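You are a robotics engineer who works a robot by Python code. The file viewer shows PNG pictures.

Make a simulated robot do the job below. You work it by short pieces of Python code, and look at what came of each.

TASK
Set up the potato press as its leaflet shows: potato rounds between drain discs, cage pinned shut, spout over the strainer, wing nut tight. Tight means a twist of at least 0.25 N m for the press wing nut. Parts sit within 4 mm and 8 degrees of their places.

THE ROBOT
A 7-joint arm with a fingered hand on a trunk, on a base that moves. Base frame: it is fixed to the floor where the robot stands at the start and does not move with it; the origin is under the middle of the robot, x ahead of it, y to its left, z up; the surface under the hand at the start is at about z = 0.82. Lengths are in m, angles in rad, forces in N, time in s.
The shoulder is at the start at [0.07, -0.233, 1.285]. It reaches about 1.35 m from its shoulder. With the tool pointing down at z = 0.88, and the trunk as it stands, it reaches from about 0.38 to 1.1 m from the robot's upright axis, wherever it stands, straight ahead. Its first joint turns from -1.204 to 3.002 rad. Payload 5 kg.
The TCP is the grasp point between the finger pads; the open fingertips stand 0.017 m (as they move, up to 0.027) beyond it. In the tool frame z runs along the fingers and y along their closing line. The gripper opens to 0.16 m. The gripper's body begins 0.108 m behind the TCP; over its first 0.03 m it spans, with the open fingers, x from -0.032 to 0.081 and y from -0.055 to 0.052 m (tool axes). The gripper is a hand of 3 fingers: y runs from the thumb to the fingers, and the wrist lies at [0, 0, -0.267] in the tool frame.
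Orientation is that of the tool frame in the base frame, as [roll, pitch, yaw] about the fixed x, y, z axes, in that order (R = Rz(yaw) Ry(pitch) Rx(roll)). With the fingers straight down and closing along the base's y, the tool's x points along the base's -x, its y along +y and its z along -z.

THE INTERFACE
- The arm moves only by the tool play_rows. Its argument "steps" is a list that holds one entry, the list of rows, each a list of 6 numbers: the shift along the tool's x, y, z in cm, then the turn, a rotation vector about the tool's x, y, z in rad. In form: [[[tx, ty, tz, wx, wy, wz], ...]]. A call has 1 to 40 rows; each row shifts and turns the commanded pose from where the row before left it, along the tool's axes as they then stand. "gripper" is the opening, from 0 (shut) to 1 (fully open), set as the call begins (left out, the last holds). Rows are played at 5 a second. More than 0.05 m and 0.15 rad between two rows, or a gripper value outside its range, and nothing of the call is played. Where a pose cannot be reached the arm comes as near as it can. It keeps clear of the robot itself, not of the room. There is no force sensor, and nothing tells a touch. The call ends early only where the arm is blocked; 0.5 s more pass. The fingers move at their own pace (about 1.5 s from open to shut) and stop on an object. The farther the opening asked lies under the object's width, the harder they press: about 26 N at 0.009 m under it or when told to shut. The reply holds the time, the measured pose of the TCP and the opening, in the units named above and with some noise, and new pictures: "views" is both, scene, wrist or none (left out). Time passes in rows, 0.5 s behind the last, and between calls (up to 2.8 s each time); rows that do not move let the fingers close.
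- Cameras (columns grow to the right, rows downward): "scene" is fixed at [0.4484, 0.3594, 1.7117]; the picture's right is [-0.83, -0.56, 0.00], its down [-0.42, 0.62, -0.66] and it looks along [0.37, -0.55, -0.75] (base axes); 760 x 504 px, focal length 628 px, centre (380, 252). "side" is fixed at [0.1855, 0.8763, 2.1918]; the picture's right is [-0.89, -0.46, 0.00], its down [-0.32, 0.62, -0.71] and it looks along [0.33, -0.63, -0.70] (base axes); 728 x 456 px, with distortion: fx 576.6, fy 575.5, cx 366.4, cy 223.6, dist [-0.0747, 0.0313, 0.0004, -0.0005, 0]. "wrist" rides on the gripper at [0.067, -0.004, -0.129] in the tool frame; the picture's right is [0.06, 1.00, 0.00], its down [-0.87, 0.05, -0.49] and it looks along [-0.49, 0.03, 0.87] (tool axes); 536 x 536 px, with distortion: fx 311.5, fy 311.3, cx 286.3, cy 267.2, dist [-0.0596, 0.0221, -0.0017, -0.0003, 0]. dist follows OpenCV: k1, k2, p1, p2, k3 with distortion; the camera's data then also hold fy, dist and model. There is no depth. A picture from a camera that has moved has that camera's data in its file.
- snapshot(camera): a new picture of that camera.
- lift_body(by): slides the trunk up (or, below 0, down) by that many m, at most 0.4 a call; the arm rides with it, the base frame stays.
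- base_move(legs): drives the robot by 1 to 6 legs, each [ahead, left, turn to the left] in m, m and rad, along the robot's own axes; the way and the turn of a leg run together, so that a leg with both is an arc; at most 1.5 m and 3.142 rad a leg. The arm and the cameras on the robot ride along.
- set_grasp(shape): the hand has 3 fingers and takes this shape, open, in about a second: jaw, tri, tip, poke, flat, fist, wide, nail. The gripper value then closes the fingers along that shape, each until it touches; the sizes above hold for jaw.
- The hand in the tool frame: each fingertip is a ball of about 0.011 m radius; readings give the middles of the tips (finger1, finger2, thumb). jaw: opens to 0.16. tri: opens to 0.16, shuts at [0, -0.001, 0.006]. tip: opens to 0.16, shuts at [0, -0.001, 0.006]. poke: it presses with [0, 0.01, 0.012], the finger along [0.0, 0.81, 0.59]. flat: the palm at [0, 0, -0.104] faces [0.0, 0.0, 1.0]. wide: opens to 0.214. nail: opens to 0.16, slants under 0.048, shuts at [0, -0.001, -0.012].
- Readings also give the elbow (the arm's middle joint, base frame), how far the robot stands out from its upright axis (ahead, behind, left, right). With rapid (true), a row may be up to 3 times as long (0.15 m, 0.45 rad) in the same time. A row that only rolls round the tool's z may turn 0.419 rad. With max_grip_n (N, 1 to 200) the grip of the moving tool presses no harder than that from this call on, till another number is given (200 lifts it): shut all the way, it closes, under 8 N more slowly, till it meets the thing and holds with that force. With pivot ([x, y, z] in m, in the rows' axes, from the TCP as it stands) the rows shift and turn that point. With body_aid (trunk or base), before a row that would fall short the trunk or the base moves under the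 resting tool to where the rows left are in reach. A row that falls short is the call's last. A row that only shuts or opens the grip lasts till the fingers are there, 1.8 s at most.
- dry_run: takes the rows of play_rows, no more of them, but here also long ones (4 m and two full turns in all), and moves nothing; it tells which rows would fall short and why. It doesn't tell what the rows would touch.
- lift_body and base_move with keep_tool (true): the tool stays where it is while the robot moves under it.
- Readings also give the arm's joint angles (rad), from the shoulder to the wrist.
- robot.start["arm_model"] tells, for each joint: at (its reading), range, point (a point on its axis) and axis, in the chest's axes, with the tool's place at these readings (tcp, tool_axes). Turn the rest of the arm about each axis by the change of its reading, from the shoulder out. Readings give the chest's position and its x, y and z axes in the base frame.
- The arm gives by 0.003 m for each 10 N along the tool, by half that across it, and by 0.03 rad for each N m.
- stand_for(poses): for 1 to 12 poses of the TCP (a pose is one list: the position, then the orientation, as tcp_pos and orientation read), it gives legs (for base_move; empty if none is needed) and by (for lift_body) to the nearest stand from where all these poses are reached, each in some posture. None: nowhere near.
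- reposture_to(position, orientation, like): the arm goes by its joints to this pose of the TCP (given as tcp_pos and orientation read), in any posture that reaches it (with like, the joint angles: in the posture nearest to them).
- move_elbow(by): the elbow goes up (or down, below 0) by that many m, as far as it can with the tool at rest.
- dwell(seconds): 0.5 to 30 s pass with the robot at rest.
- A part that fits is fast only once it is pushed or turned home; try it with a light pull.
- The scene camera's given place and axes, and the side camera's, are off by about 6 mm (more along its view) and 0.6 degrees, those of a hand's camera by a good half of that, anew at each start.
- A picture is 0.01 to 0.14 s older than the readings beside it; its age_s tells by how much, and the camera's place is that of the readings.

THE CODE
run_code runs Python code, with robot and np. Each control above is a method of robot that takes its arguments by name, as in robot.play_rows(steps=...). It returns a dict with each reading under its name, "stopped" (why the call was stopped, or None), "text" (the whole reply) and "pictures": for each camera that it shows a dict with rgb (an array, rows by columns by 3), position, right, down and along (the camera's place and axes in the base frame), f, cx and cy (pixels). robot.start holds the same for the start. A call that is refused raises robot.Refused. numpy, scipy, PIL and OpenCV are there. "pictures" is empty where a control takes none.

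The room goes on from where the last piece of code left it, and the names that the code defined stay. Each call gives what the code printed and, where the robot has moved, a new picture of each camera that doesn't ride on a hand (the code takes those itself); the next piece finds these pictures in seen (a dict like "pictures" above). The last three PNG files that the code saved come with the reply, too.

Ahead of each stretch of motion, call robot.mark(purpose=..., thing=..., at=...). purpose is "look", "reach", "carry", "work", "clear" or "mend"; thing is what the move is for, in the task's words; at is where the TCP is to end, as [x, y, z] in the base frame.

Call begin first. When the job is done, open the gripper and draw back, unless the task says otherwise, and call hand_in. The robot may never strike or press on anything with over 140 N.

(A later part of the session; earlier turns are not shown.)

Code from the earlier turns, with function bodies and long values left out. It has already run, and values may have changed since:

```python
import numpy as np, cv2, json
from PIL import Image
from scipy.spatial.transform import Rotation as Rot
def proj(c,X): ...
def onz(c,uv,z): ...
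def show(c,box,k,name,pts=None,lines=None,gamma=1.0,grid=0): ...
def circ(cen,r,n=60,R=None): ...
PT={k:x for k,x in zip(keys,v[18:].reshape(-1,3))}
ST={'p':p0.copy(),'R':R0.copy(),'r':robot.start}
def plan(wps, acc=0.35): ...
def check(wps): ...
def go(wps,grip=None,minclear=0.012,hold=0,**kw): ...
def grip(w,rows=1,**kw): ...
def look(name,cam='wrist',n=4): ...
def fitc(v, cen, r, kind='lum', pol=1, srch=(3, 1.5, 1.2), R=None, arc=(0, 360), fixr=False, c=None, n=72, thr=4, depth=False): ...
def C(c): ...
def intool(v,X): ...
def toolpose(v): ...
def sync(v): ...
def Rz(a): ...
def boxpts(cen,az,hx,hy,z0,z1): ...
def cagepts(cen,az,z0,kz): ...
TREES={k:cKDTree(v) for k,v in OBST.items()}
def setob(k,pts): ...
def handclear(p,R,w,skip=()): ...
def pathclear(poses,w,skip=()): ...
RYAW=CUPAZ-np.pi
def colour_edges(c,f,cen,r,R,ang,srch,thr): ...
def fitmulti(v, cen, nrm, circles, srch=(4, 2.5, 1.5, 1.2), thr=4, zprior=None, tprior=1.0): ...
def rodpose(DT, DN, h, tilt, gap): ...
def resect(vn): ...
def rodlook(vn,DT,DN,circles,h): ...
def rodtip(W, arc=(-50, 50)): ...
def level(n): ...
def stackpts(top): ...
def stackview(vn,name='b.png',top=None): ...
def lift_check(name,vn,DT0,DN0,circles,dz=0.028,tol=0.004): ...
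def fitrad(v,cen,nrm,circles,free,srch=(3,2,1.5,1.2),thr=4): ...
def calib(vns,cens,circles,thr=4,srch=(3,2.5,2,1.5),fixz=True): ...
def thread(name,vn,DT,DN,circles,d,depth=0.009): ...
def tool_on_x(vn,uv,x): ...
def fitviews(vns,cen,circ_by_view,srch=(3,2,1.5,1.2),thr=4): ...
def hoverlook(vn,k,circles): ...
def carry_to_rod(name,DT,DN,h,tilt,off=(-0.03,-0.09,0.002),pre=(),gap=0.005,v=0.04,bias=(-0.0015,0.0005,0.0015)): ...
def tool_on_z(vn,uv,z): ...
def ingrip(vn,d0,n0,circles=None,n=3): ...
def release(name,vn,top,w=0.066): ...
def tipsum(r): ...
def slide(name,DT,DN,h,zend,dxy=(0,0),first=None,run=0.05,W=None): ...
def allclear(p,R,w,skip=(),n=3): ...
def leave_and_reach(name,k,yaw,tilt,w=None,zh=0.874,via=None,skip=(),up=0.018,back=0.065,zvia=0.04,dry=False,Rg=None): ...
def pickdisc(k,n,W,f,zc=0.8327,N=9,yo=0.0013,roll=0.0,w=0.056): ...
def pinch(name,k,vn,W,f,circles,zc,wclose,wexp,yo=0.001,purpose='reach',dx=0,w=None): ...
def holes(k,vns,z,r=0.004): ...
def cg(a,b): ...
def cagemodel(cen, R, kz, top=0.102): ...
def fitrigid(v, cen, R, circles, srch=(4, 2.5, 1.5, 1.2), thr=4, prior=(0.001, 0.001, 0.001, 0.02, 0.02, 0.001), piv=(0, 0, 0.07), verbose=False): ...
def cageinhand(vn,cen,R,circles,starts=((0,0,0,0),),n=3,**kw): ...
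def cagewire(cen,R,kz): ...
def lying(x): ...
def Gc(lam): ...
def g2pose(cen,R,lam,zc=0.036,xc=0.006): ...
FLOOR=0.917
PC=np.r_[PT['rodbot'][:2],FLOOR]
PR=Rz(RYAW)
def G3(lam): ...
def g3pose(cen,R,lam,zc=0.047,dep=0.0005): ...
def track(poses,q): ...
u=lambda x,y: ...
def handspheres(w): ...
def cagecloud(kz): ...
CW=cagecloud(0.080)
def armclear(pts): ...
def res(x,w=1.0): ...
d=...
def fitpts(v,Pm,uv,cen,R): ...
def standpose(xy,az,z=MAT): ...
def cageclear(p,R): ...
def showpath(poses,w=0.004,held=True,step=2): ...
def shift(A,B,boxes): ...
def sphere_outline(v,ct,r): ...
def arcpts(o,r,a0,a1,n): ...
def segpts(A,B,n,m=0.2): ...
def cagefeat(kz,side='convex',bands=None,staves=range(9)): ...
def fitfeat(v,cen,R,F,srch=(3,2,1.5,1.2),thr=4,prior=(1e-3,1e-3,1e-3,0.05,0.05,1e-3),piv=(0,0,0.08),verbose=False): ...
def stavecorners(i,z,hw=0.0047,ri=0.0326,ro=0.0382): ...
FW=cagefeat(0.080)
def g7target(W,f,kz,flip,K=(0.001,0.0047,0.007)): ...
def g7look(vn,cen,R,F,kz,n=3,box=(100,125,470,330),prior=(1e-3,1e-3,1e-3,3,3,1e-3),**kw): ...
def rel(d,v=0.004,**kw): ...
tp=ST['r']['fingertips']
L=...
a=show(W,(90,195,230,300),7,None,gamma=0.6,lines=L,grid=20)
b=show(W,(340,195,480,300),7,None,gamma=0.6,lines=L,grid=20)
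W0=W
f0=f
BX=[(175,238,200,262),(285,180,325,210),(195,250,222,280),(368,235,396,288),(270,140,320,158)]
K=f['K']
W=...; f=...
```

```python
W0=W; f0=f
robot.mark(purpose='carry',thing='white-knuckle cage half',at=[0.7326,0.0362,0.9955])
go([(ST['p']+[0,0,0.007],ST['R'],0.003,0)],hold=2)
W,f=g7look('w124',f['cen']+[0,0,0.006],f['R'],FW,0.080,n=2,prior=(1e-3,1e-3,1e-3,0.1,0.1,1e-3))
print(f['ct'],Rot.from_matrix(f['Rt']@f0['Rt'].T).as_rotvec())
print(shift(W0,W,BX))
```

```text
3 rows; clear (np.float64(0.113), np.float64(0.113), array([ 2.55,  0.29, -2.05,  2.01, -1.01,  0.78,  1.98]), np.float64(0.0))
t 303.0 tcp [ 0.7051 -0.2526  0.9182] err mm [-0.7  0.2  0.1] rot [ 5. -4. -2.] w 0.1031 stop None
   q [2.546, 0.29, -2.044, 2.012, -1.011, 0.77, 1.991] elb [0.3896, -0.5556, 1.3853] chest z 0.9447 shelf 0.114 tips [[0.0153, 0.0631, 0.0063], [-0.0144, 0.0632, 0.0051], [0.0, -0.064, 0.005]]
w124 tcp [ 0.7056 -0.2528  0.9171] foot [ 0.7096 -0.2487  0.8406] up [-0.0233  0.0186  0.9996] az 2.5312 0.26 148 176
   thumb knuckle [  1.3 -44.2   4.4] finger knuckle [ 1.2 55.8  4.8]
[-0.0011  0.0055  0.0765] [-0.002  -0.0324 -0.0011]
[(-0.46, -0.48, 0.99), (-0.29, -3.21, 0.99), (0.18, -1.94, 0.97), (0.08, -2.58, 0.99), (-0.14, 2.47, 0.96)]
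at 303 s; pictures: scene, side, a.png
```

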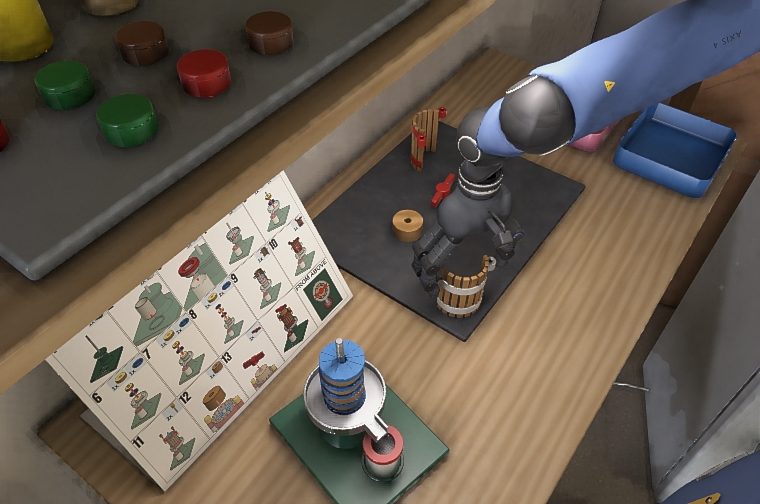

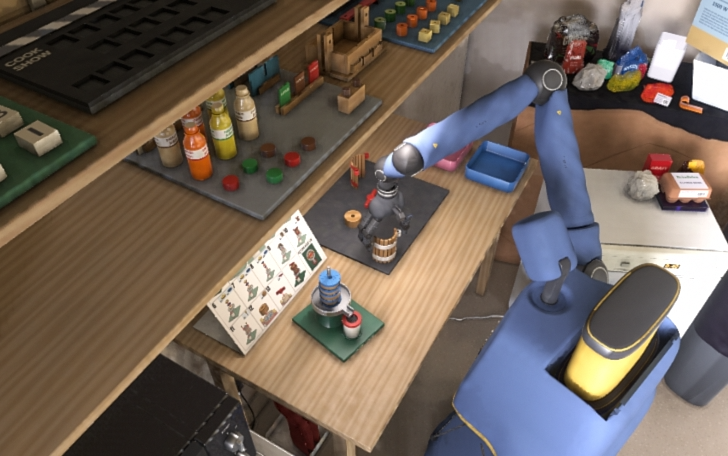

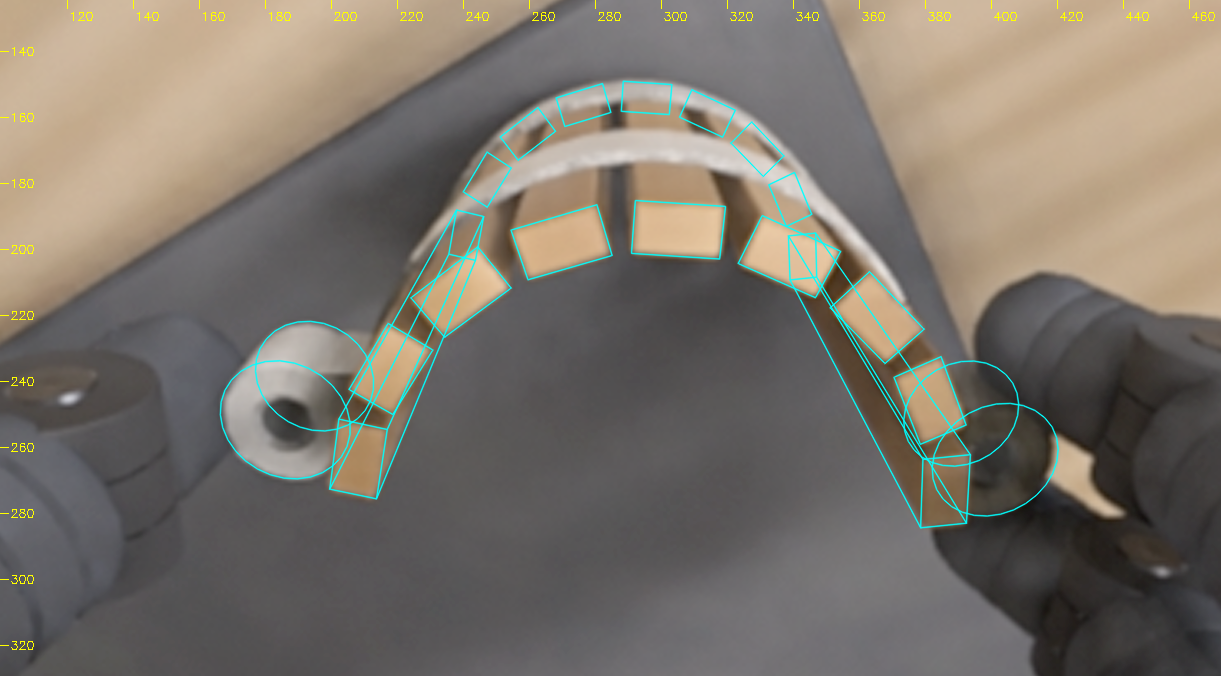

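```python
W1=W; f1=f
go([(ST['p']+[0.002,0,0.008],ST['R'],0.002,0)],hold=2)
W,f=g7look('w125',f['cen']+[0.002,0,0.007],f['R'],FW,0.080,n=2,prior=(1e-3,1e-3,1e-3,0.1,0.1,1e-3))
print(f['ct'],Rot.from_matrix(f['Rt']@f0['Rt'].T).as_rotvec())
print(shift(W1,W,BX))
```

```text
4 rows; clear (np.float64(0.107), np.float64(0.107), array([ 2.55,  0.29, -2.05,  2.  , -1.02,  0.79,  1.97]), np.float64(0.0))
t 304.3 tcp [ 0.7068 -0.251   0.9259] err mm [-1.   1.8 -0.2] rot [ 3. -3. -2.] w 0.1031 stop None
   q [2.553, 0.286, -2.042, 1.998, -1.019, 0.784, 1.979] elb [0.3854, -0.5537, 1.3912] chest z 0.9447 shelf 0.108 tips [[0.0153, 0.0631, 0.0063], [-0.0144, 0.0632, 0.0051], [0.0, -0.064, 0.005]]
w125 tcp [ 0.7072 -0.2521  0.926 ] foot [ 0.7111 -0.2481  0.8495] up [-0.0237  0.0207  0.9995] az 2.5307 0.24 150 176
   thumb knuckle [  1.3 -44.2   4.3] finger knuckle [ 1.2 55.8  4.8]
[-0.001   0.0054  0.0765] [-0.0015 -0.0324 -0.001 ]
[(-0.03, 0.02, 1.0), (0.01, 0.01, 1.0), (-0.02, -0.12, 1.0), (0.07, -0.02, 1.0), (-0.01, -0.1, 1.0)]
at 304 s; pictures: scene, side, a.png
```

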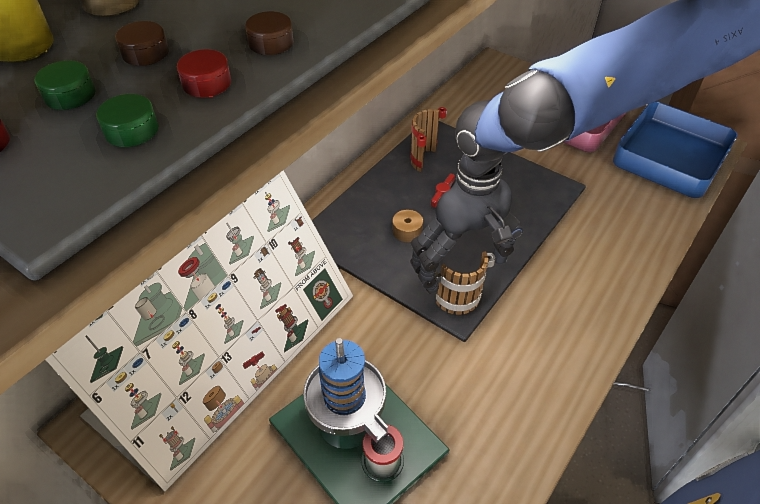

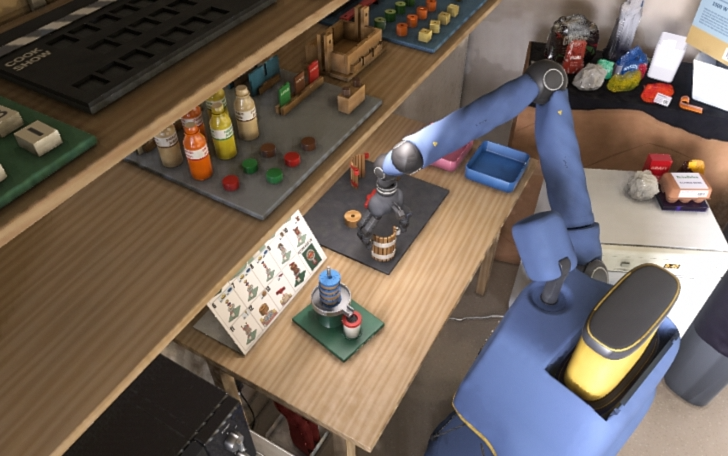

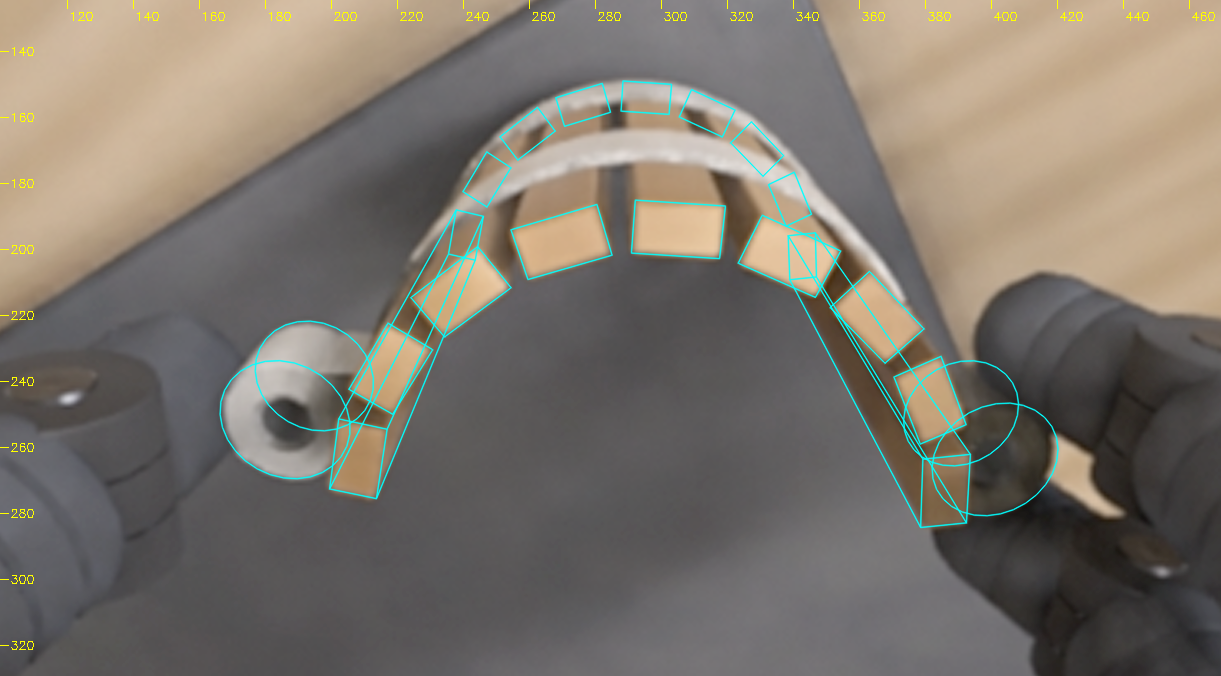

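```python
CT_,CR_=f['ct'].copy(),f['Rt'].copy()
ROD=np.array([0.7326,0.0362]); print(PT['rodtop'],PC,PR,RYAW,FLOOR)
def cagepose(foot,az):
    R=Rz(az)@CR_.T; return np.array(foot,float)-R@CT_,R
BK=Rz(RYAW)[:,0]
def cageclear2(p,R,cloud=None):
    cloud=CW if cloud is None else cloud
    X=cloud[::2]@(R@CR_).T+p+R@CT_
    return min([(round(float(T.query(X)[0].min()*1000),1),k) for k,T in TREES.items()])
setob('wcage',None)
az0=2.531; az1=RYAW+2*np.pi
wps=[(*cagepose([0.745,-0.235,0.872],az0+0.9),0.035,0.03),(*cagepose([0.79,-0.16,0.915],az0+2.3),0.035,0.04),(*cagepose([0.805,-0.06,0.942],az0+3.25),0.035,0.04),(*cagepose(np.r_[ROD,0.942]+BK*0.068,az1),0.025,0.02),(*cagepose(np.r_[ROD,0.942]+BK*0.03,az1),0.012,0)]
sync(W)
po=check(wps)
tr=track(po,np.array(ST['r']['joint angles']))
for i in list(range(0,len(po),3))+[len(po)-1]:
    p_,R_=po[i]; print(i,p_.round(3),tr[i][0].round(2),round(tr[i][2],3),allclear(p_,R_,0.104,n=1),cageclear2(p_,R_))
```

```text
[0.7326 0.0362 1.0513] [0.7325 0.0363 0.917 ] [[ 0.9653  0.2612  0.    ]
 [-0.2612  0.9653 -0.    ]
 [-0.      0.      1.    ]] -0.26430013954360687 0.917
37 rows; clear (np.float64(0.033), np.float64(0.026), array([ 2.88, -0.25, -2.24,  1.61, -0.2 ,  1.14, -0.9 ]), np.float64(0.0))
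every row is in reach
fingertips at the last pose, as now bent (base frame): [[0.76, -0.03, 1.014], [0.731, -0.022, 1.013], [0.779, 0.097, 1.014]]
0 [ 0.708 -0.252  0.927] [ 2.56  0.29 -2.05  2.   -1.02  0.79  1.94] 0.106 [(137.4, 'leaflet')] (140.0, 'leaflet')
3 [ 0.721 -0.248  0.934] [ 2.57  0.26 -2.09  1.96 -0.99  0.82  1.65] 0.096 [(138.6, 'leaflet')] (137.6, 'leaflet')
6 [ 0.736 -0.243  0.942] [ 2.6   0.22 -2.14  1.91 -0.94  0.87  1.29] 0.085 [(115.4, 'block')] (117.0, 'block')
9 [ 0.75  -0.232  0.952] [ 2.63  0.17 -2.18  1.86 -0.89  0.91  0.95] 0.074 [(100.5, 'block')] (101.4, 'block')
12 [ 0.763 -0.214  0.962] [ 2.66  0.11 -2.22  1.82 -0.82  0.95  0.64] 0.064 [(104.5, 'block')] (100.3, 'block')
15 [ 0.775 -0.194  0.973] [ 2.7   0.05 -2.26  1.79 -0.75  0.99  0.33] 0.056 [(110.1, 'leaflet')] (102.3, 'leaflet')
18 [ 0.785 -0.174  0.983] [ 2.73 -0.01 -2.29  1.75 -0.66  1.03  0.04] 0.049 [(87.1, 'leaflet')] (83.4, 'leaflet')
21 [ 0.794 -0.149  0.992] [ 2.76 -0.06 -2.32  1.72 -0.56  1.06 -0.23] 0.043 [(85.0, 'leaflet')] (78.5, 'leaflet')
24 [ 0.8   -0.113  1.003] [ 2.79 -0.12 -2.34  1.68 -0.45  1.09 -0.48] 0.038 [(94.3, 'leaflet')] (79.7, 'leaflet')
27 [ 0.804 -0.075  1.012] [ 2.82 -0.17 -2.35  1.64 -0.34  1.12 -0.72] 0.034 [(88.5, 'stack')] (75.4, 'tray')
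30 [ 0.803 -0.026  1.018] [ 2.83 -0.22 -2.33  1.6  -0.25  1.14 -0.89] 0.033 [(56.9, 'stack')] (41.0, 'tray')
33 [0.789 0.025 1.019] [ 2.85 -0.26 -2.28  1.58 -0.21  1.15 -0.95] 0.038 [(33.2, 'stack')] (17.8, 'tray')
36 [0.762 0.034 1.019] [ 2.88 -0.24 -2.24  1.63 -0.21  1.13 -0.92] 0.045 [(19.6, 'stack')] (13.0, 'tray')
36 [0.762 0.034 1.019] [ 2.88 -0.24 -2.24  1.63 -0.21  1.13 -0.92] 0.045 [(19.6, 'stack')] (13.0, 'tray')
at 304 s; pictures: scene, side
```

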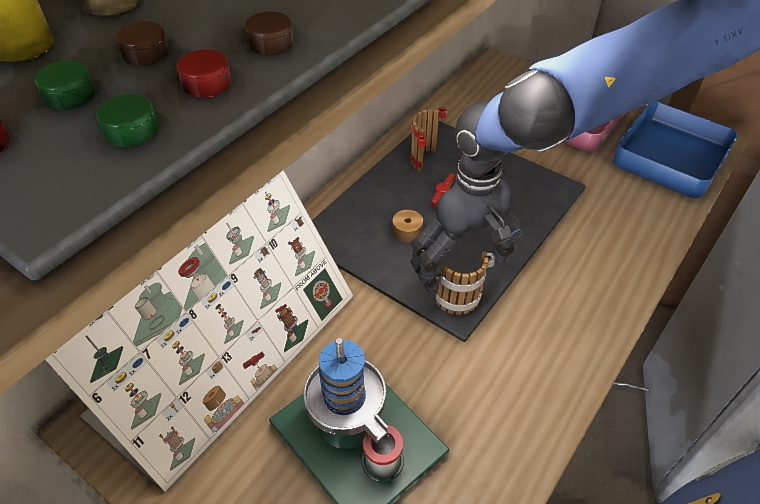

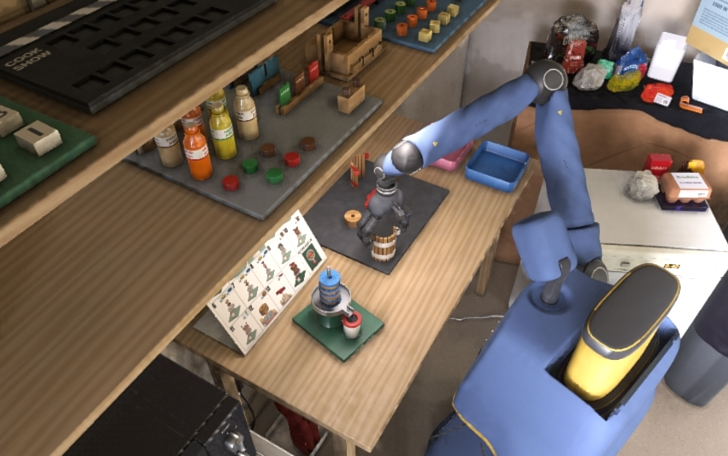

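```python
wps=[(*cagepose([0.745,-0.235,0.872],az0+0.9),0.035,0.03),(*cagepose([0.79,-0.16,0.912],az0+2.3),0.035,0.04),(*cagepose([0.803,-0.045,0.940],az0+3.35),0.035,0)]
pf,Rf=cagepose(np.r_[ROD,FLOOR],RYAW)
robot.mark(purpose='carry',thing='white-knuckle cage half',at=[float(v) for v in pf])
go(wps)
def g7held(vn,kz,F,**kw):
    p,R=ST['p'],ST['R']; W=look(vn,n=3); p,Rw=toolpose(W); c=C(W)
    f=fitfeat(W,p+Rw@CT_,Rw@CR_,F,srch=(4,3,2,1.5,1.2),prior=(1e-3,1e-3,1e-3,0.1,0.1,1e-3)); f['ct']=intool(W,f['cen']); f['Rt']=Rw.T@f['R']
    K=sorted([intool(W,f['cen']+f['R']@[0,s*0.05,kz-0.008]) for s in (1,-1)],key=lambda k:k[1])
    print(vn,'tcp',p,'foot',f['cen'],'up',f['R'][:,2].round(4),'az',round(np.arctan2(f['R'][1,0],f['R'][0,0]),4),f['rms'],f['n'],f['tot'])
    print('   knuckles',(K[0]*1000).round(1),(K[1]*1000).round(1),'foot shift in hand',((f['ct']-CT_)*1000).round(1),'turn',Rot.from_matrix(f['Rt']@CR_.T).as_rotvec().round(3))
    return W,f
W,f=g7held('w126',0.080,FW); c=C(W)
show(W,(0,0,536,536),2,'a.png',gamma=0.8,lines=[proj(c,x) for x in cagewire(f['cen'],f['R'],0.080)])
```

```text
33 rows; clear (np.float64(0.034), np.float64(0.026), array([ 2.84, -0.22, -2.35,  1.6 , -0.23,  1.14, -0.9 ]), np.float64(0.0))
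t 311.3 tcp [ 0.804  -0.0376  1.0158] err mm [ 0.   1.5 -0.7] rot [ 3. -2. -4.] w 0.1031 stop None
   q [2.71, -0.147, -2.135, 1.576, -0.728, 1.08, -1.192] elb [0.398, -0.3048, 1.4346] chest z 0.9446 shelf 0.031 tips [[0.0153, 0.0631, 0.0063], [-0.0144, 0.0632, 0.0051], [0.0, -0.064, 0.005]]
w126 tcp [ 0.8031 -0.0375  1.0165] foot [ 0.8008 -0.0428  0.9397] up [ 0.0177 -0.0079  0.9998] az -0.4047 0.33 144 176
   knuckles [  1.2 -44.2   4.8] [ 1.1 55.8  5. ] foot shift in hand [-1.6  0.2  0.2] turn [-0.002 -0.021  0.   ]
at 311 s; pictures: scene, side, a.png
```

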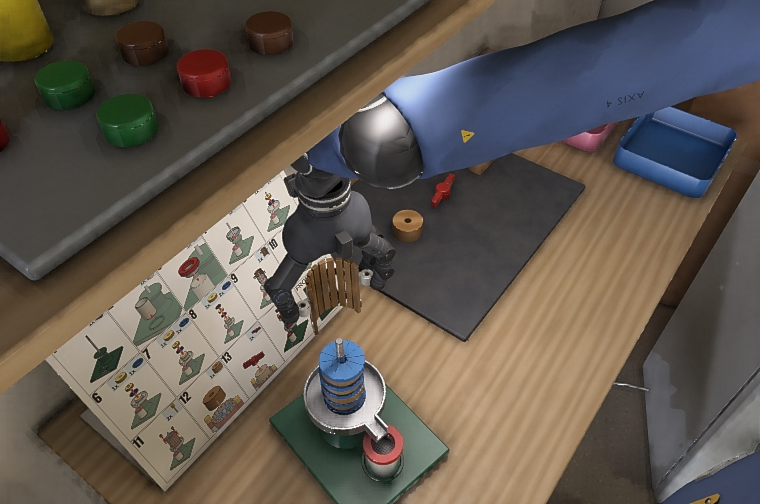

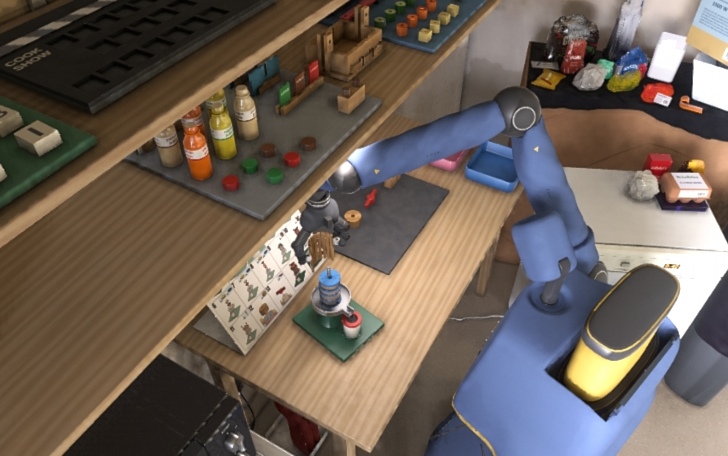

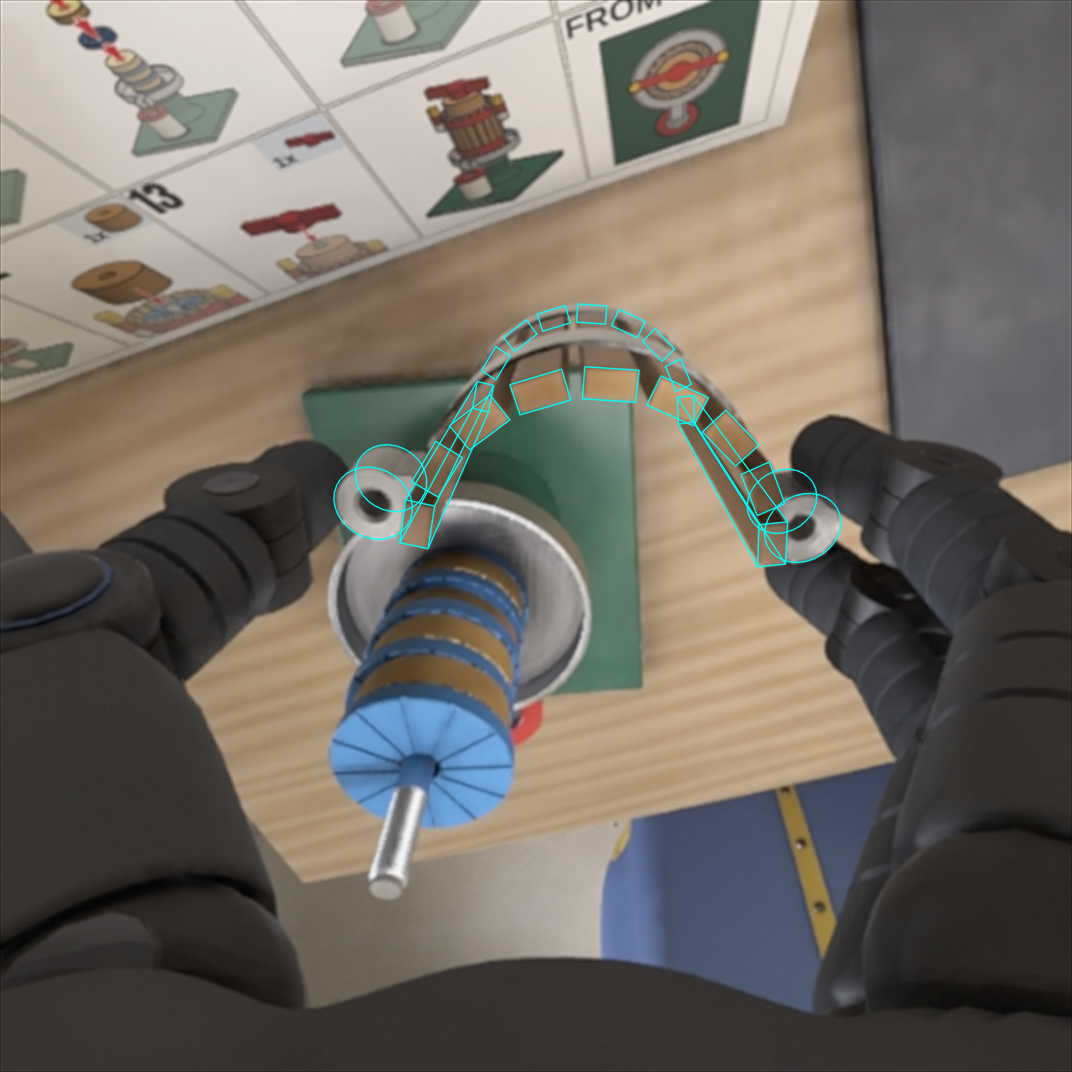

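```python
CT_,CR_=f['ct'].copy(),f['Rt'].copy()
L=[proj(c,circ(np.r_[ROD,z],r)) for z,r in ((1.0513,0.005),(1.0095,0.030),(0.929,0.053),(0.929,0.056),(0.917,0.053))]
show(W,(150,230,310,460),4.5,'a.png',gamma=0.8,lines=L,grid=20)
```

```text
at 311 s; pictures: a.png
```

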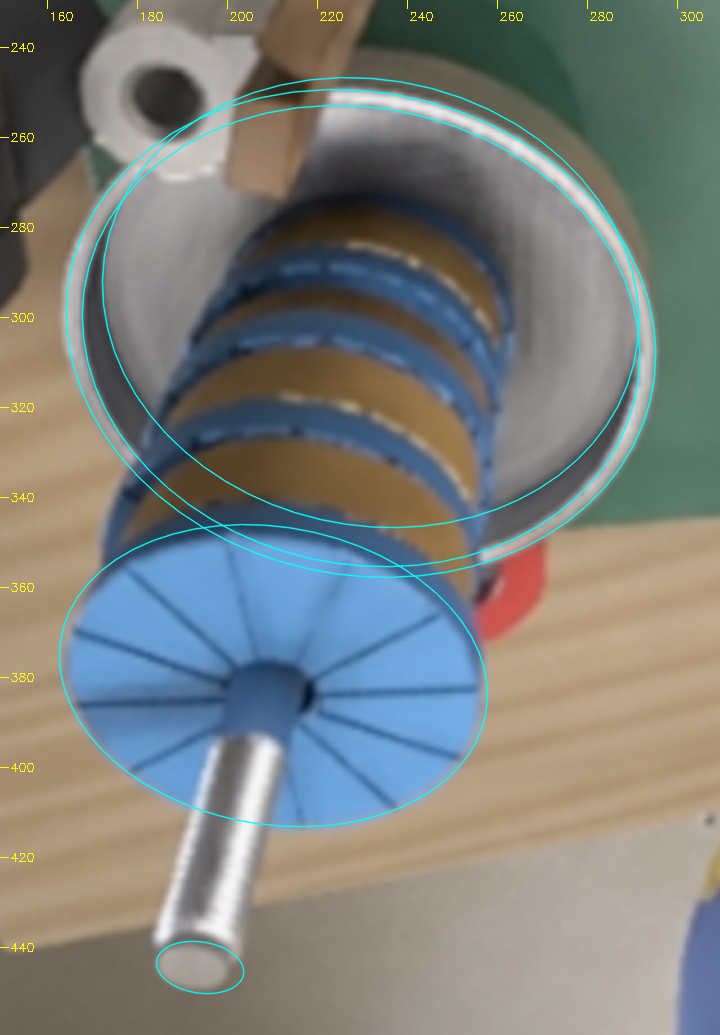

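```python
sync(W)
wps=[(*cagepose(np.r_[ROD,0.940]+BK*0.066,RYAW),0.025,0.03),(*cagepose(np.r_[ROD,0.939]+BK*0.016,RYAW),0.014,0)]
po=plan(wps); print([(allclear(p_,R_,0.104,n=1)[0],cageclear2(p_,R_)) for p_,R_ in po])
go(wps)
W,f=g7held('w127',0.080,FW); c=C(W)
L=[proj(c,circ(np.r_[ROD,z],r)) for z,r in ((1.0513,0.005),(1.0095,0.029),(0.929,0.053),(0.929,0.0555))]
show(W,(140,120,440,400),3.8,'a.png',gamma=0.8,lines=[proj(c,x) for x in cagewire(f['cen'],f['R'],0.080)]+L,grid=20)
show(W,(140,120,440,400),3.8,'b.png',gamma=0.8,grid=20)
```

```text
[((53.8, 'stack'), (37.9, 'tray')), ((50.1, 'stack'), (29.7, 'tray')), ((48.1, 'stack'), (22.6, 'tray')), ((35.3, 'stack'), (16.4, 'tray')), ((25.5, 'stack'), (10.6, 'tray')), ((20.3, 'stack'), (10.3, 'tray')), ((18.0, 'stack'), (10.1, 'tray')), ((17.8, 'stack'), (7.7, 'stack'))]
8 rows; clear (np.float64(0.032), np.float64(0.026), array([ 2.75, -0.17, -2.01,  1.63, -0.7 ,  1.05, -1.17]), np.float64(0.0))
t 313.2 tcp [0.7489 0.0381 1.0141] err mm [ 0.7  0.1 -1.7] rot [-2. -6. -6.] w 0.1031 stop None
   q [2.752, -0.176, -2.009, 1.628, -0.71, 1.042, -1.169] elb [0.3836, -0.2754, 1.4473] chest z 0.9446 shelf 0.054 tips [[0.0153, 0.0631, 0.0063], [-0.0144, 0.0632, 0.0051], [0.0, -0.064, 0.005]]
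w127 tcp [0.7465 0.0388 1.0142] foot [0.7467 0.0327 0.9371] up [-0.0045  0.0011  1.    ] az -0.2703 0.31 153 176
   knuckles [  1.2 -44.2   5. ] [ 1.  55.8  5.2] foot shift in hand [-0.3  0.1  0.3] turn [-0.001 -0.003  0.   ]
at 313 s; pictures: scene, side, a.png, b.png
```

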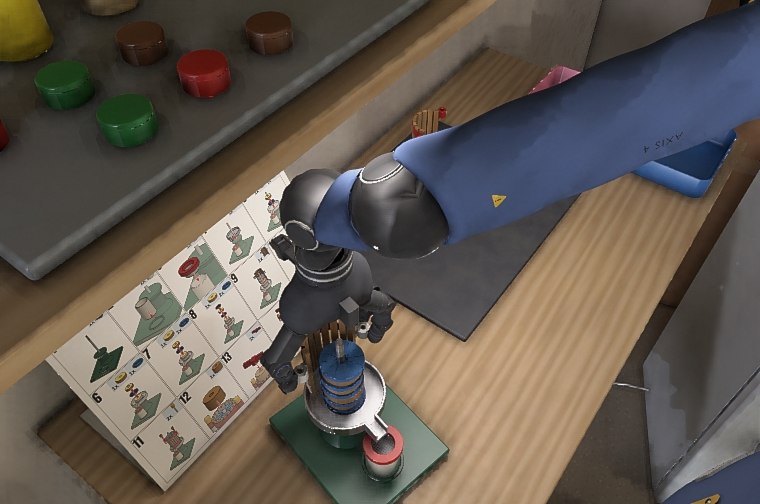

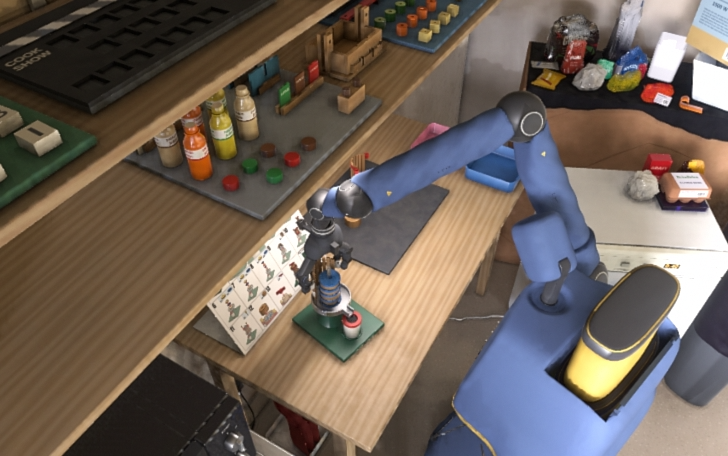

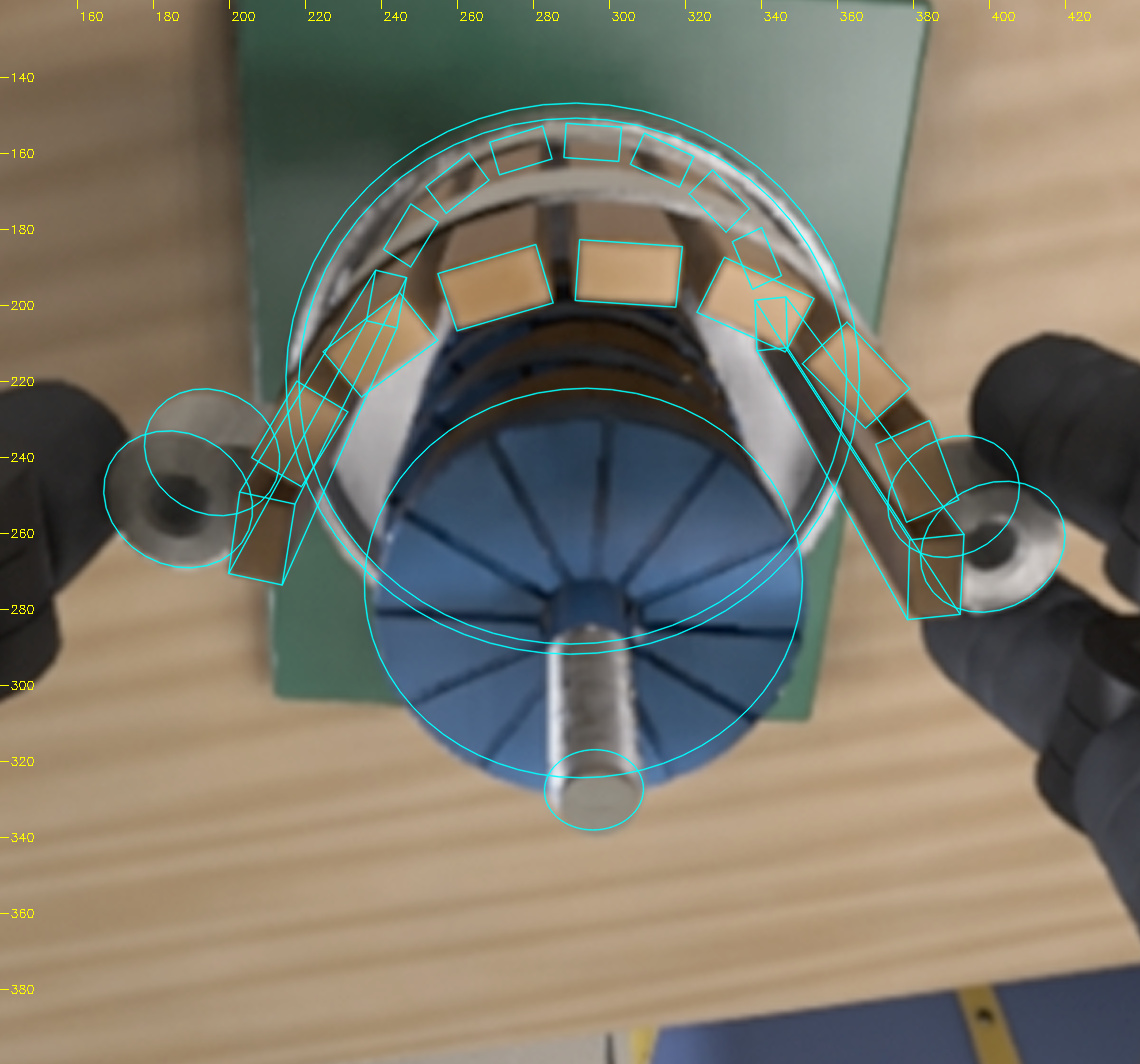

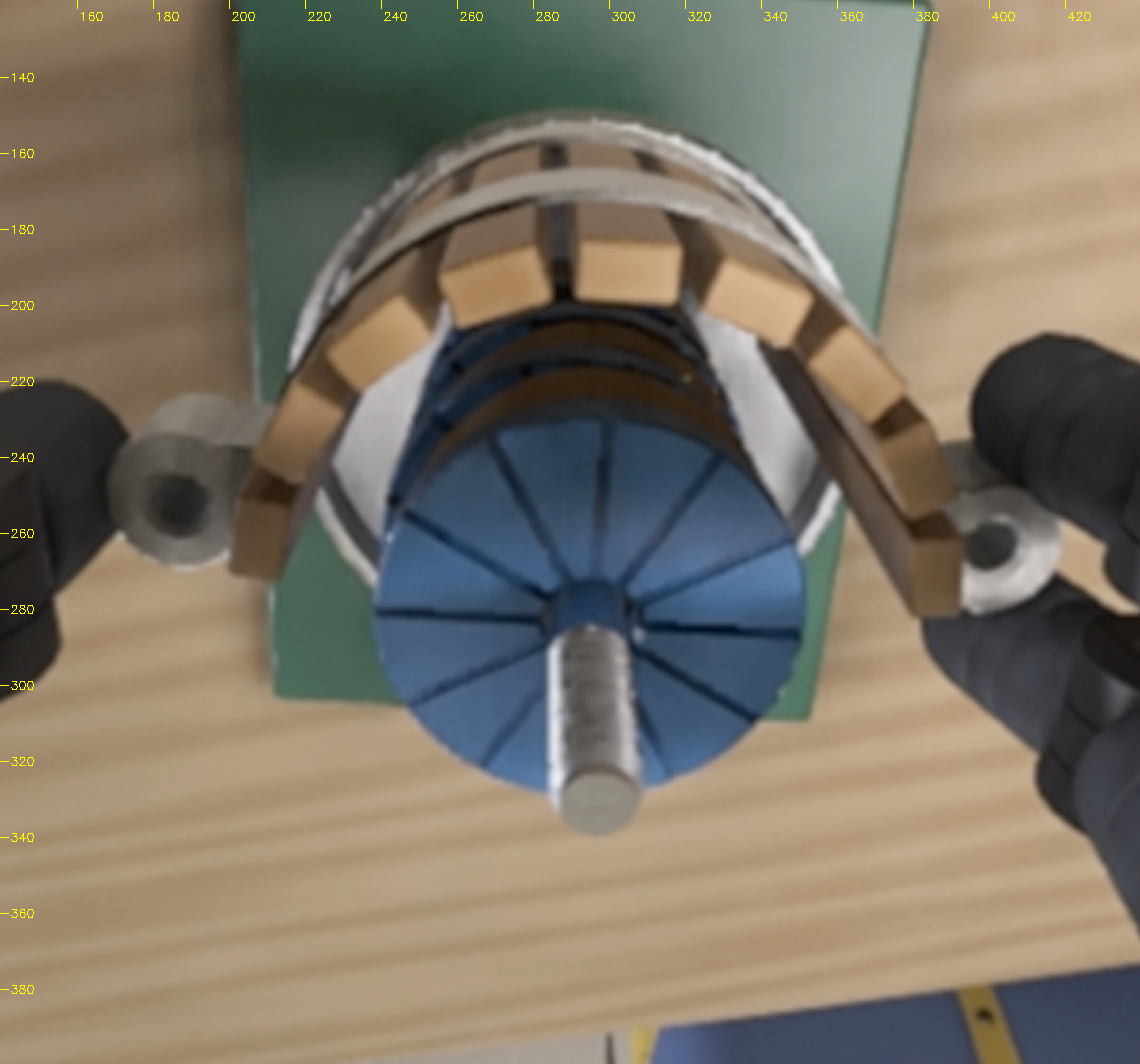

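```python
def pressoff(W,arcs=((-75,-35),(35,70),(110,135),(-140,-115)),start=(0,0),verbose=True):
    # translation of the press in this picture: rod tip, rod flanks, tray rim
    c=C(W); x=np.r_[ROD,1.03]-c['position']; az=np.degrees(np.arctan2(x[1],x[0])); F=[]
    F.append(('tip',)+arcpts((0,0,1.0505-1.0),0.0047,az-60,az+60,14))
    for s in (1,-1):
        a=np.radians(az+s*93); o=np.array([0.005*np.cos(a),0.005*np.sin(a),0]); F.append(('fl%d'%s,)+segpts(o+[0,0,0.024],o+[0,0,0.048],8,0.05))
    for a0,a1 in arcs: F.append(('rim%d'%a0,)+arcpts((0,0,0.929-1.0),0.0555,np.degrees(RYAW)+a0,np.degrees(RYAW)+a1,10))
    f=fitfeat(W,np.r_[ROD+np.array(start),1.0],np.eye(3),F,srch=(3,2,1.5),prior=(1e-3,1e-3,0.7,50,50,50),piv=(0,0,0),verbose=verbose)
    f['L']=[proj(c,x[1]+f['cen']) for x in F]; f['off']=f['cen']-np.r_[ROD,1.0]
    print('press off mm',(f['off']*1000).round(1),f['rms'],f['n'],f['tot']); return f
print(onz(c,(296.8,330.5),1.0513)-PT['rodtop'],onz(c,(295,280),1.0095)-np.r_[ROD,1.0095])
g=pressoff(W,start=(-0.002,0))
show(W,(190,130,400,350),5,'a.png',gamma=0.8,lines=g['L'],grid=20)
d=fitc(W,np.r_[ROD,1.0095]+[-0.002,0,0],0.029,'b',pol=1,srch=(5,2,1.5),arc=(-100,70)); print(d and (d['cen'],d['r'],d['n']))
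```

```text
[-0.0014 -0.0001  0.    ] [-0.0018 -0.0006  0.    ]
{np.str_('tip'): -0.3, np.str_('fl1'): 0.5, np.str_('fl-1'): -0.0, np.str_('rim-75'): 0.5, np.str_('rim35'): -0.3, np.str_('rim110'): 0.5, np.str_('rim-140'): 1.0}
press off mm [-3.   0.2 -1.5] 0.39 51 70
Traceback (most recent call last):
  File "code177", line 14, in <module>
    d=fitc(W,np.r_[ROD,1.0095]+[-0.002,0,0],0.029,'b',pol=1,srch=(5,2,1.5),arc=(-100,70)); print(d and (d['cen'],d['r'],d['n']))
  File "code24", line 28, in fitc
    E,N,ok,gm=edgepts(c,img,cen,r,R,pol,sr,ang,thr)
              ~~~~~~~^^^^^^^^^^^^^^^^^^^^^^^^^^^^^^
  File "code24", line 18, in edgepts
    pr=map_coordinates(img,[Pp[...,1],Pp[...,0]],order=3,mode='nearest')
RuntimeError: input and output rank must be > 0
at 313 s; pictures: a.png
```

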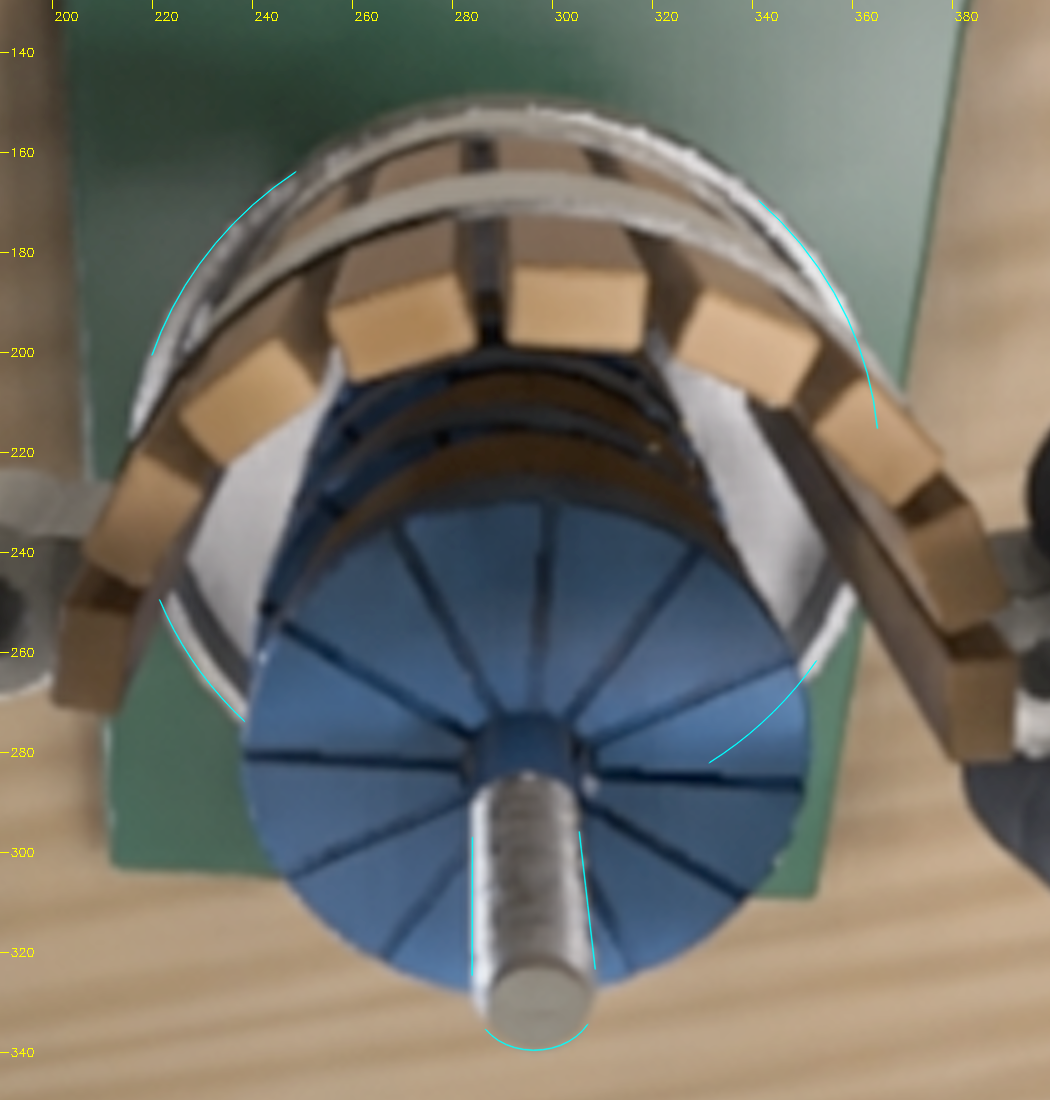

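```python
CT_,CR_=f['ct'].copy(),f['Rt'].copy()
def cagemove(W,f,foot,az):
    # commanded pose that brings the held half from its pose in this picture to (foot, az, upright)
    p,Rw=toolpose(W); Rn=Rz(az)@f['Rt'].T; pn=np.array(foot)-Rn@f['ct']
    return ST['p']+(pn-p),Rn@Rw.T@ST['R']
off=np.array([-0.0024,0.0,-0.001]); AX=np.r_[ROD,FLOOR]+off
wps=[(*cagemove(W,f,AX+BK*0.004+[0,0,0.0195],RYAW),0.006,0.004),(*cagemove(W,f,AX+BK*0.0012+[0,0,0.004],RYAW),0.005,0)]
go(wps)
W,f=g7held('w128',0.080,FW); c=C(W)
g=pressoff(W,arcs=((-55,-5),(5,55)),start=(-0.001,0)); print('cage - axis',((f['cen']-np.r_[ROD,FLOOR]-g['off'])*1000).round(1))
show(W,(140,120,440,400),3.8,'a.png',gamma=0.8,lines=[proj(c,x) for x in cagewire(f['cen'],f['R'],0.080)]+g['L'],grid=20)
show(W,(140,120,440,400),3.8,'b.png',gamma=0.8,grid=20)
```

```text
6 rows; clear (np.float64(0.054), np.float64(0.036), array([ 2.74, -0.16, -1.98,  1.67, -0.7 ,  1.02, -1.14]), np.float64(0.0))
t 314.7 tcp [0.7349 0.0409 0.9979] err mm [ 1.7 -0.2 -0.8] rot [-5.  0. -4.] w 0.1031 stop None
   q [2.742, -0.171, -1.988, 1.669, -0.71, 1.018, -1.148] elb [0.3838, -0.2812, 1.443] chest z 0.9446 shelf 0.069 tips [[0.0153, 0.0631, 0.0063], [-0.0144, 0.0632, 0.0051], [0.0, -0.064, 0.005]]
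w128 tcp [0.7321 0.0422 0.9985] foot [0.7318 0.0359 0.9216] up [0.0025 0.0047 1.    ] az -0.2631 0.31 149 176
   knuckles [  1.3 -44.2   4.9] [ 1.  55.8  5.2] foot shift in hand [ 0.2 -0.1 -0.1] turn [0.001 0.001 0.001]
{np.str_('tip'): -0.2, np.str_('fl1'): -0.4, np.str_('fl-1'): 0.4, np.str_('rim-55'): 0.3, np.str_('rim5'): -0.2}
press off mm [-1.3  0.5 -2.7] 0.33 45 50
cage - axis [ 0.5 -0.8  7.3]
at 315 s; pictures: scene, side, a.png, b.png
```

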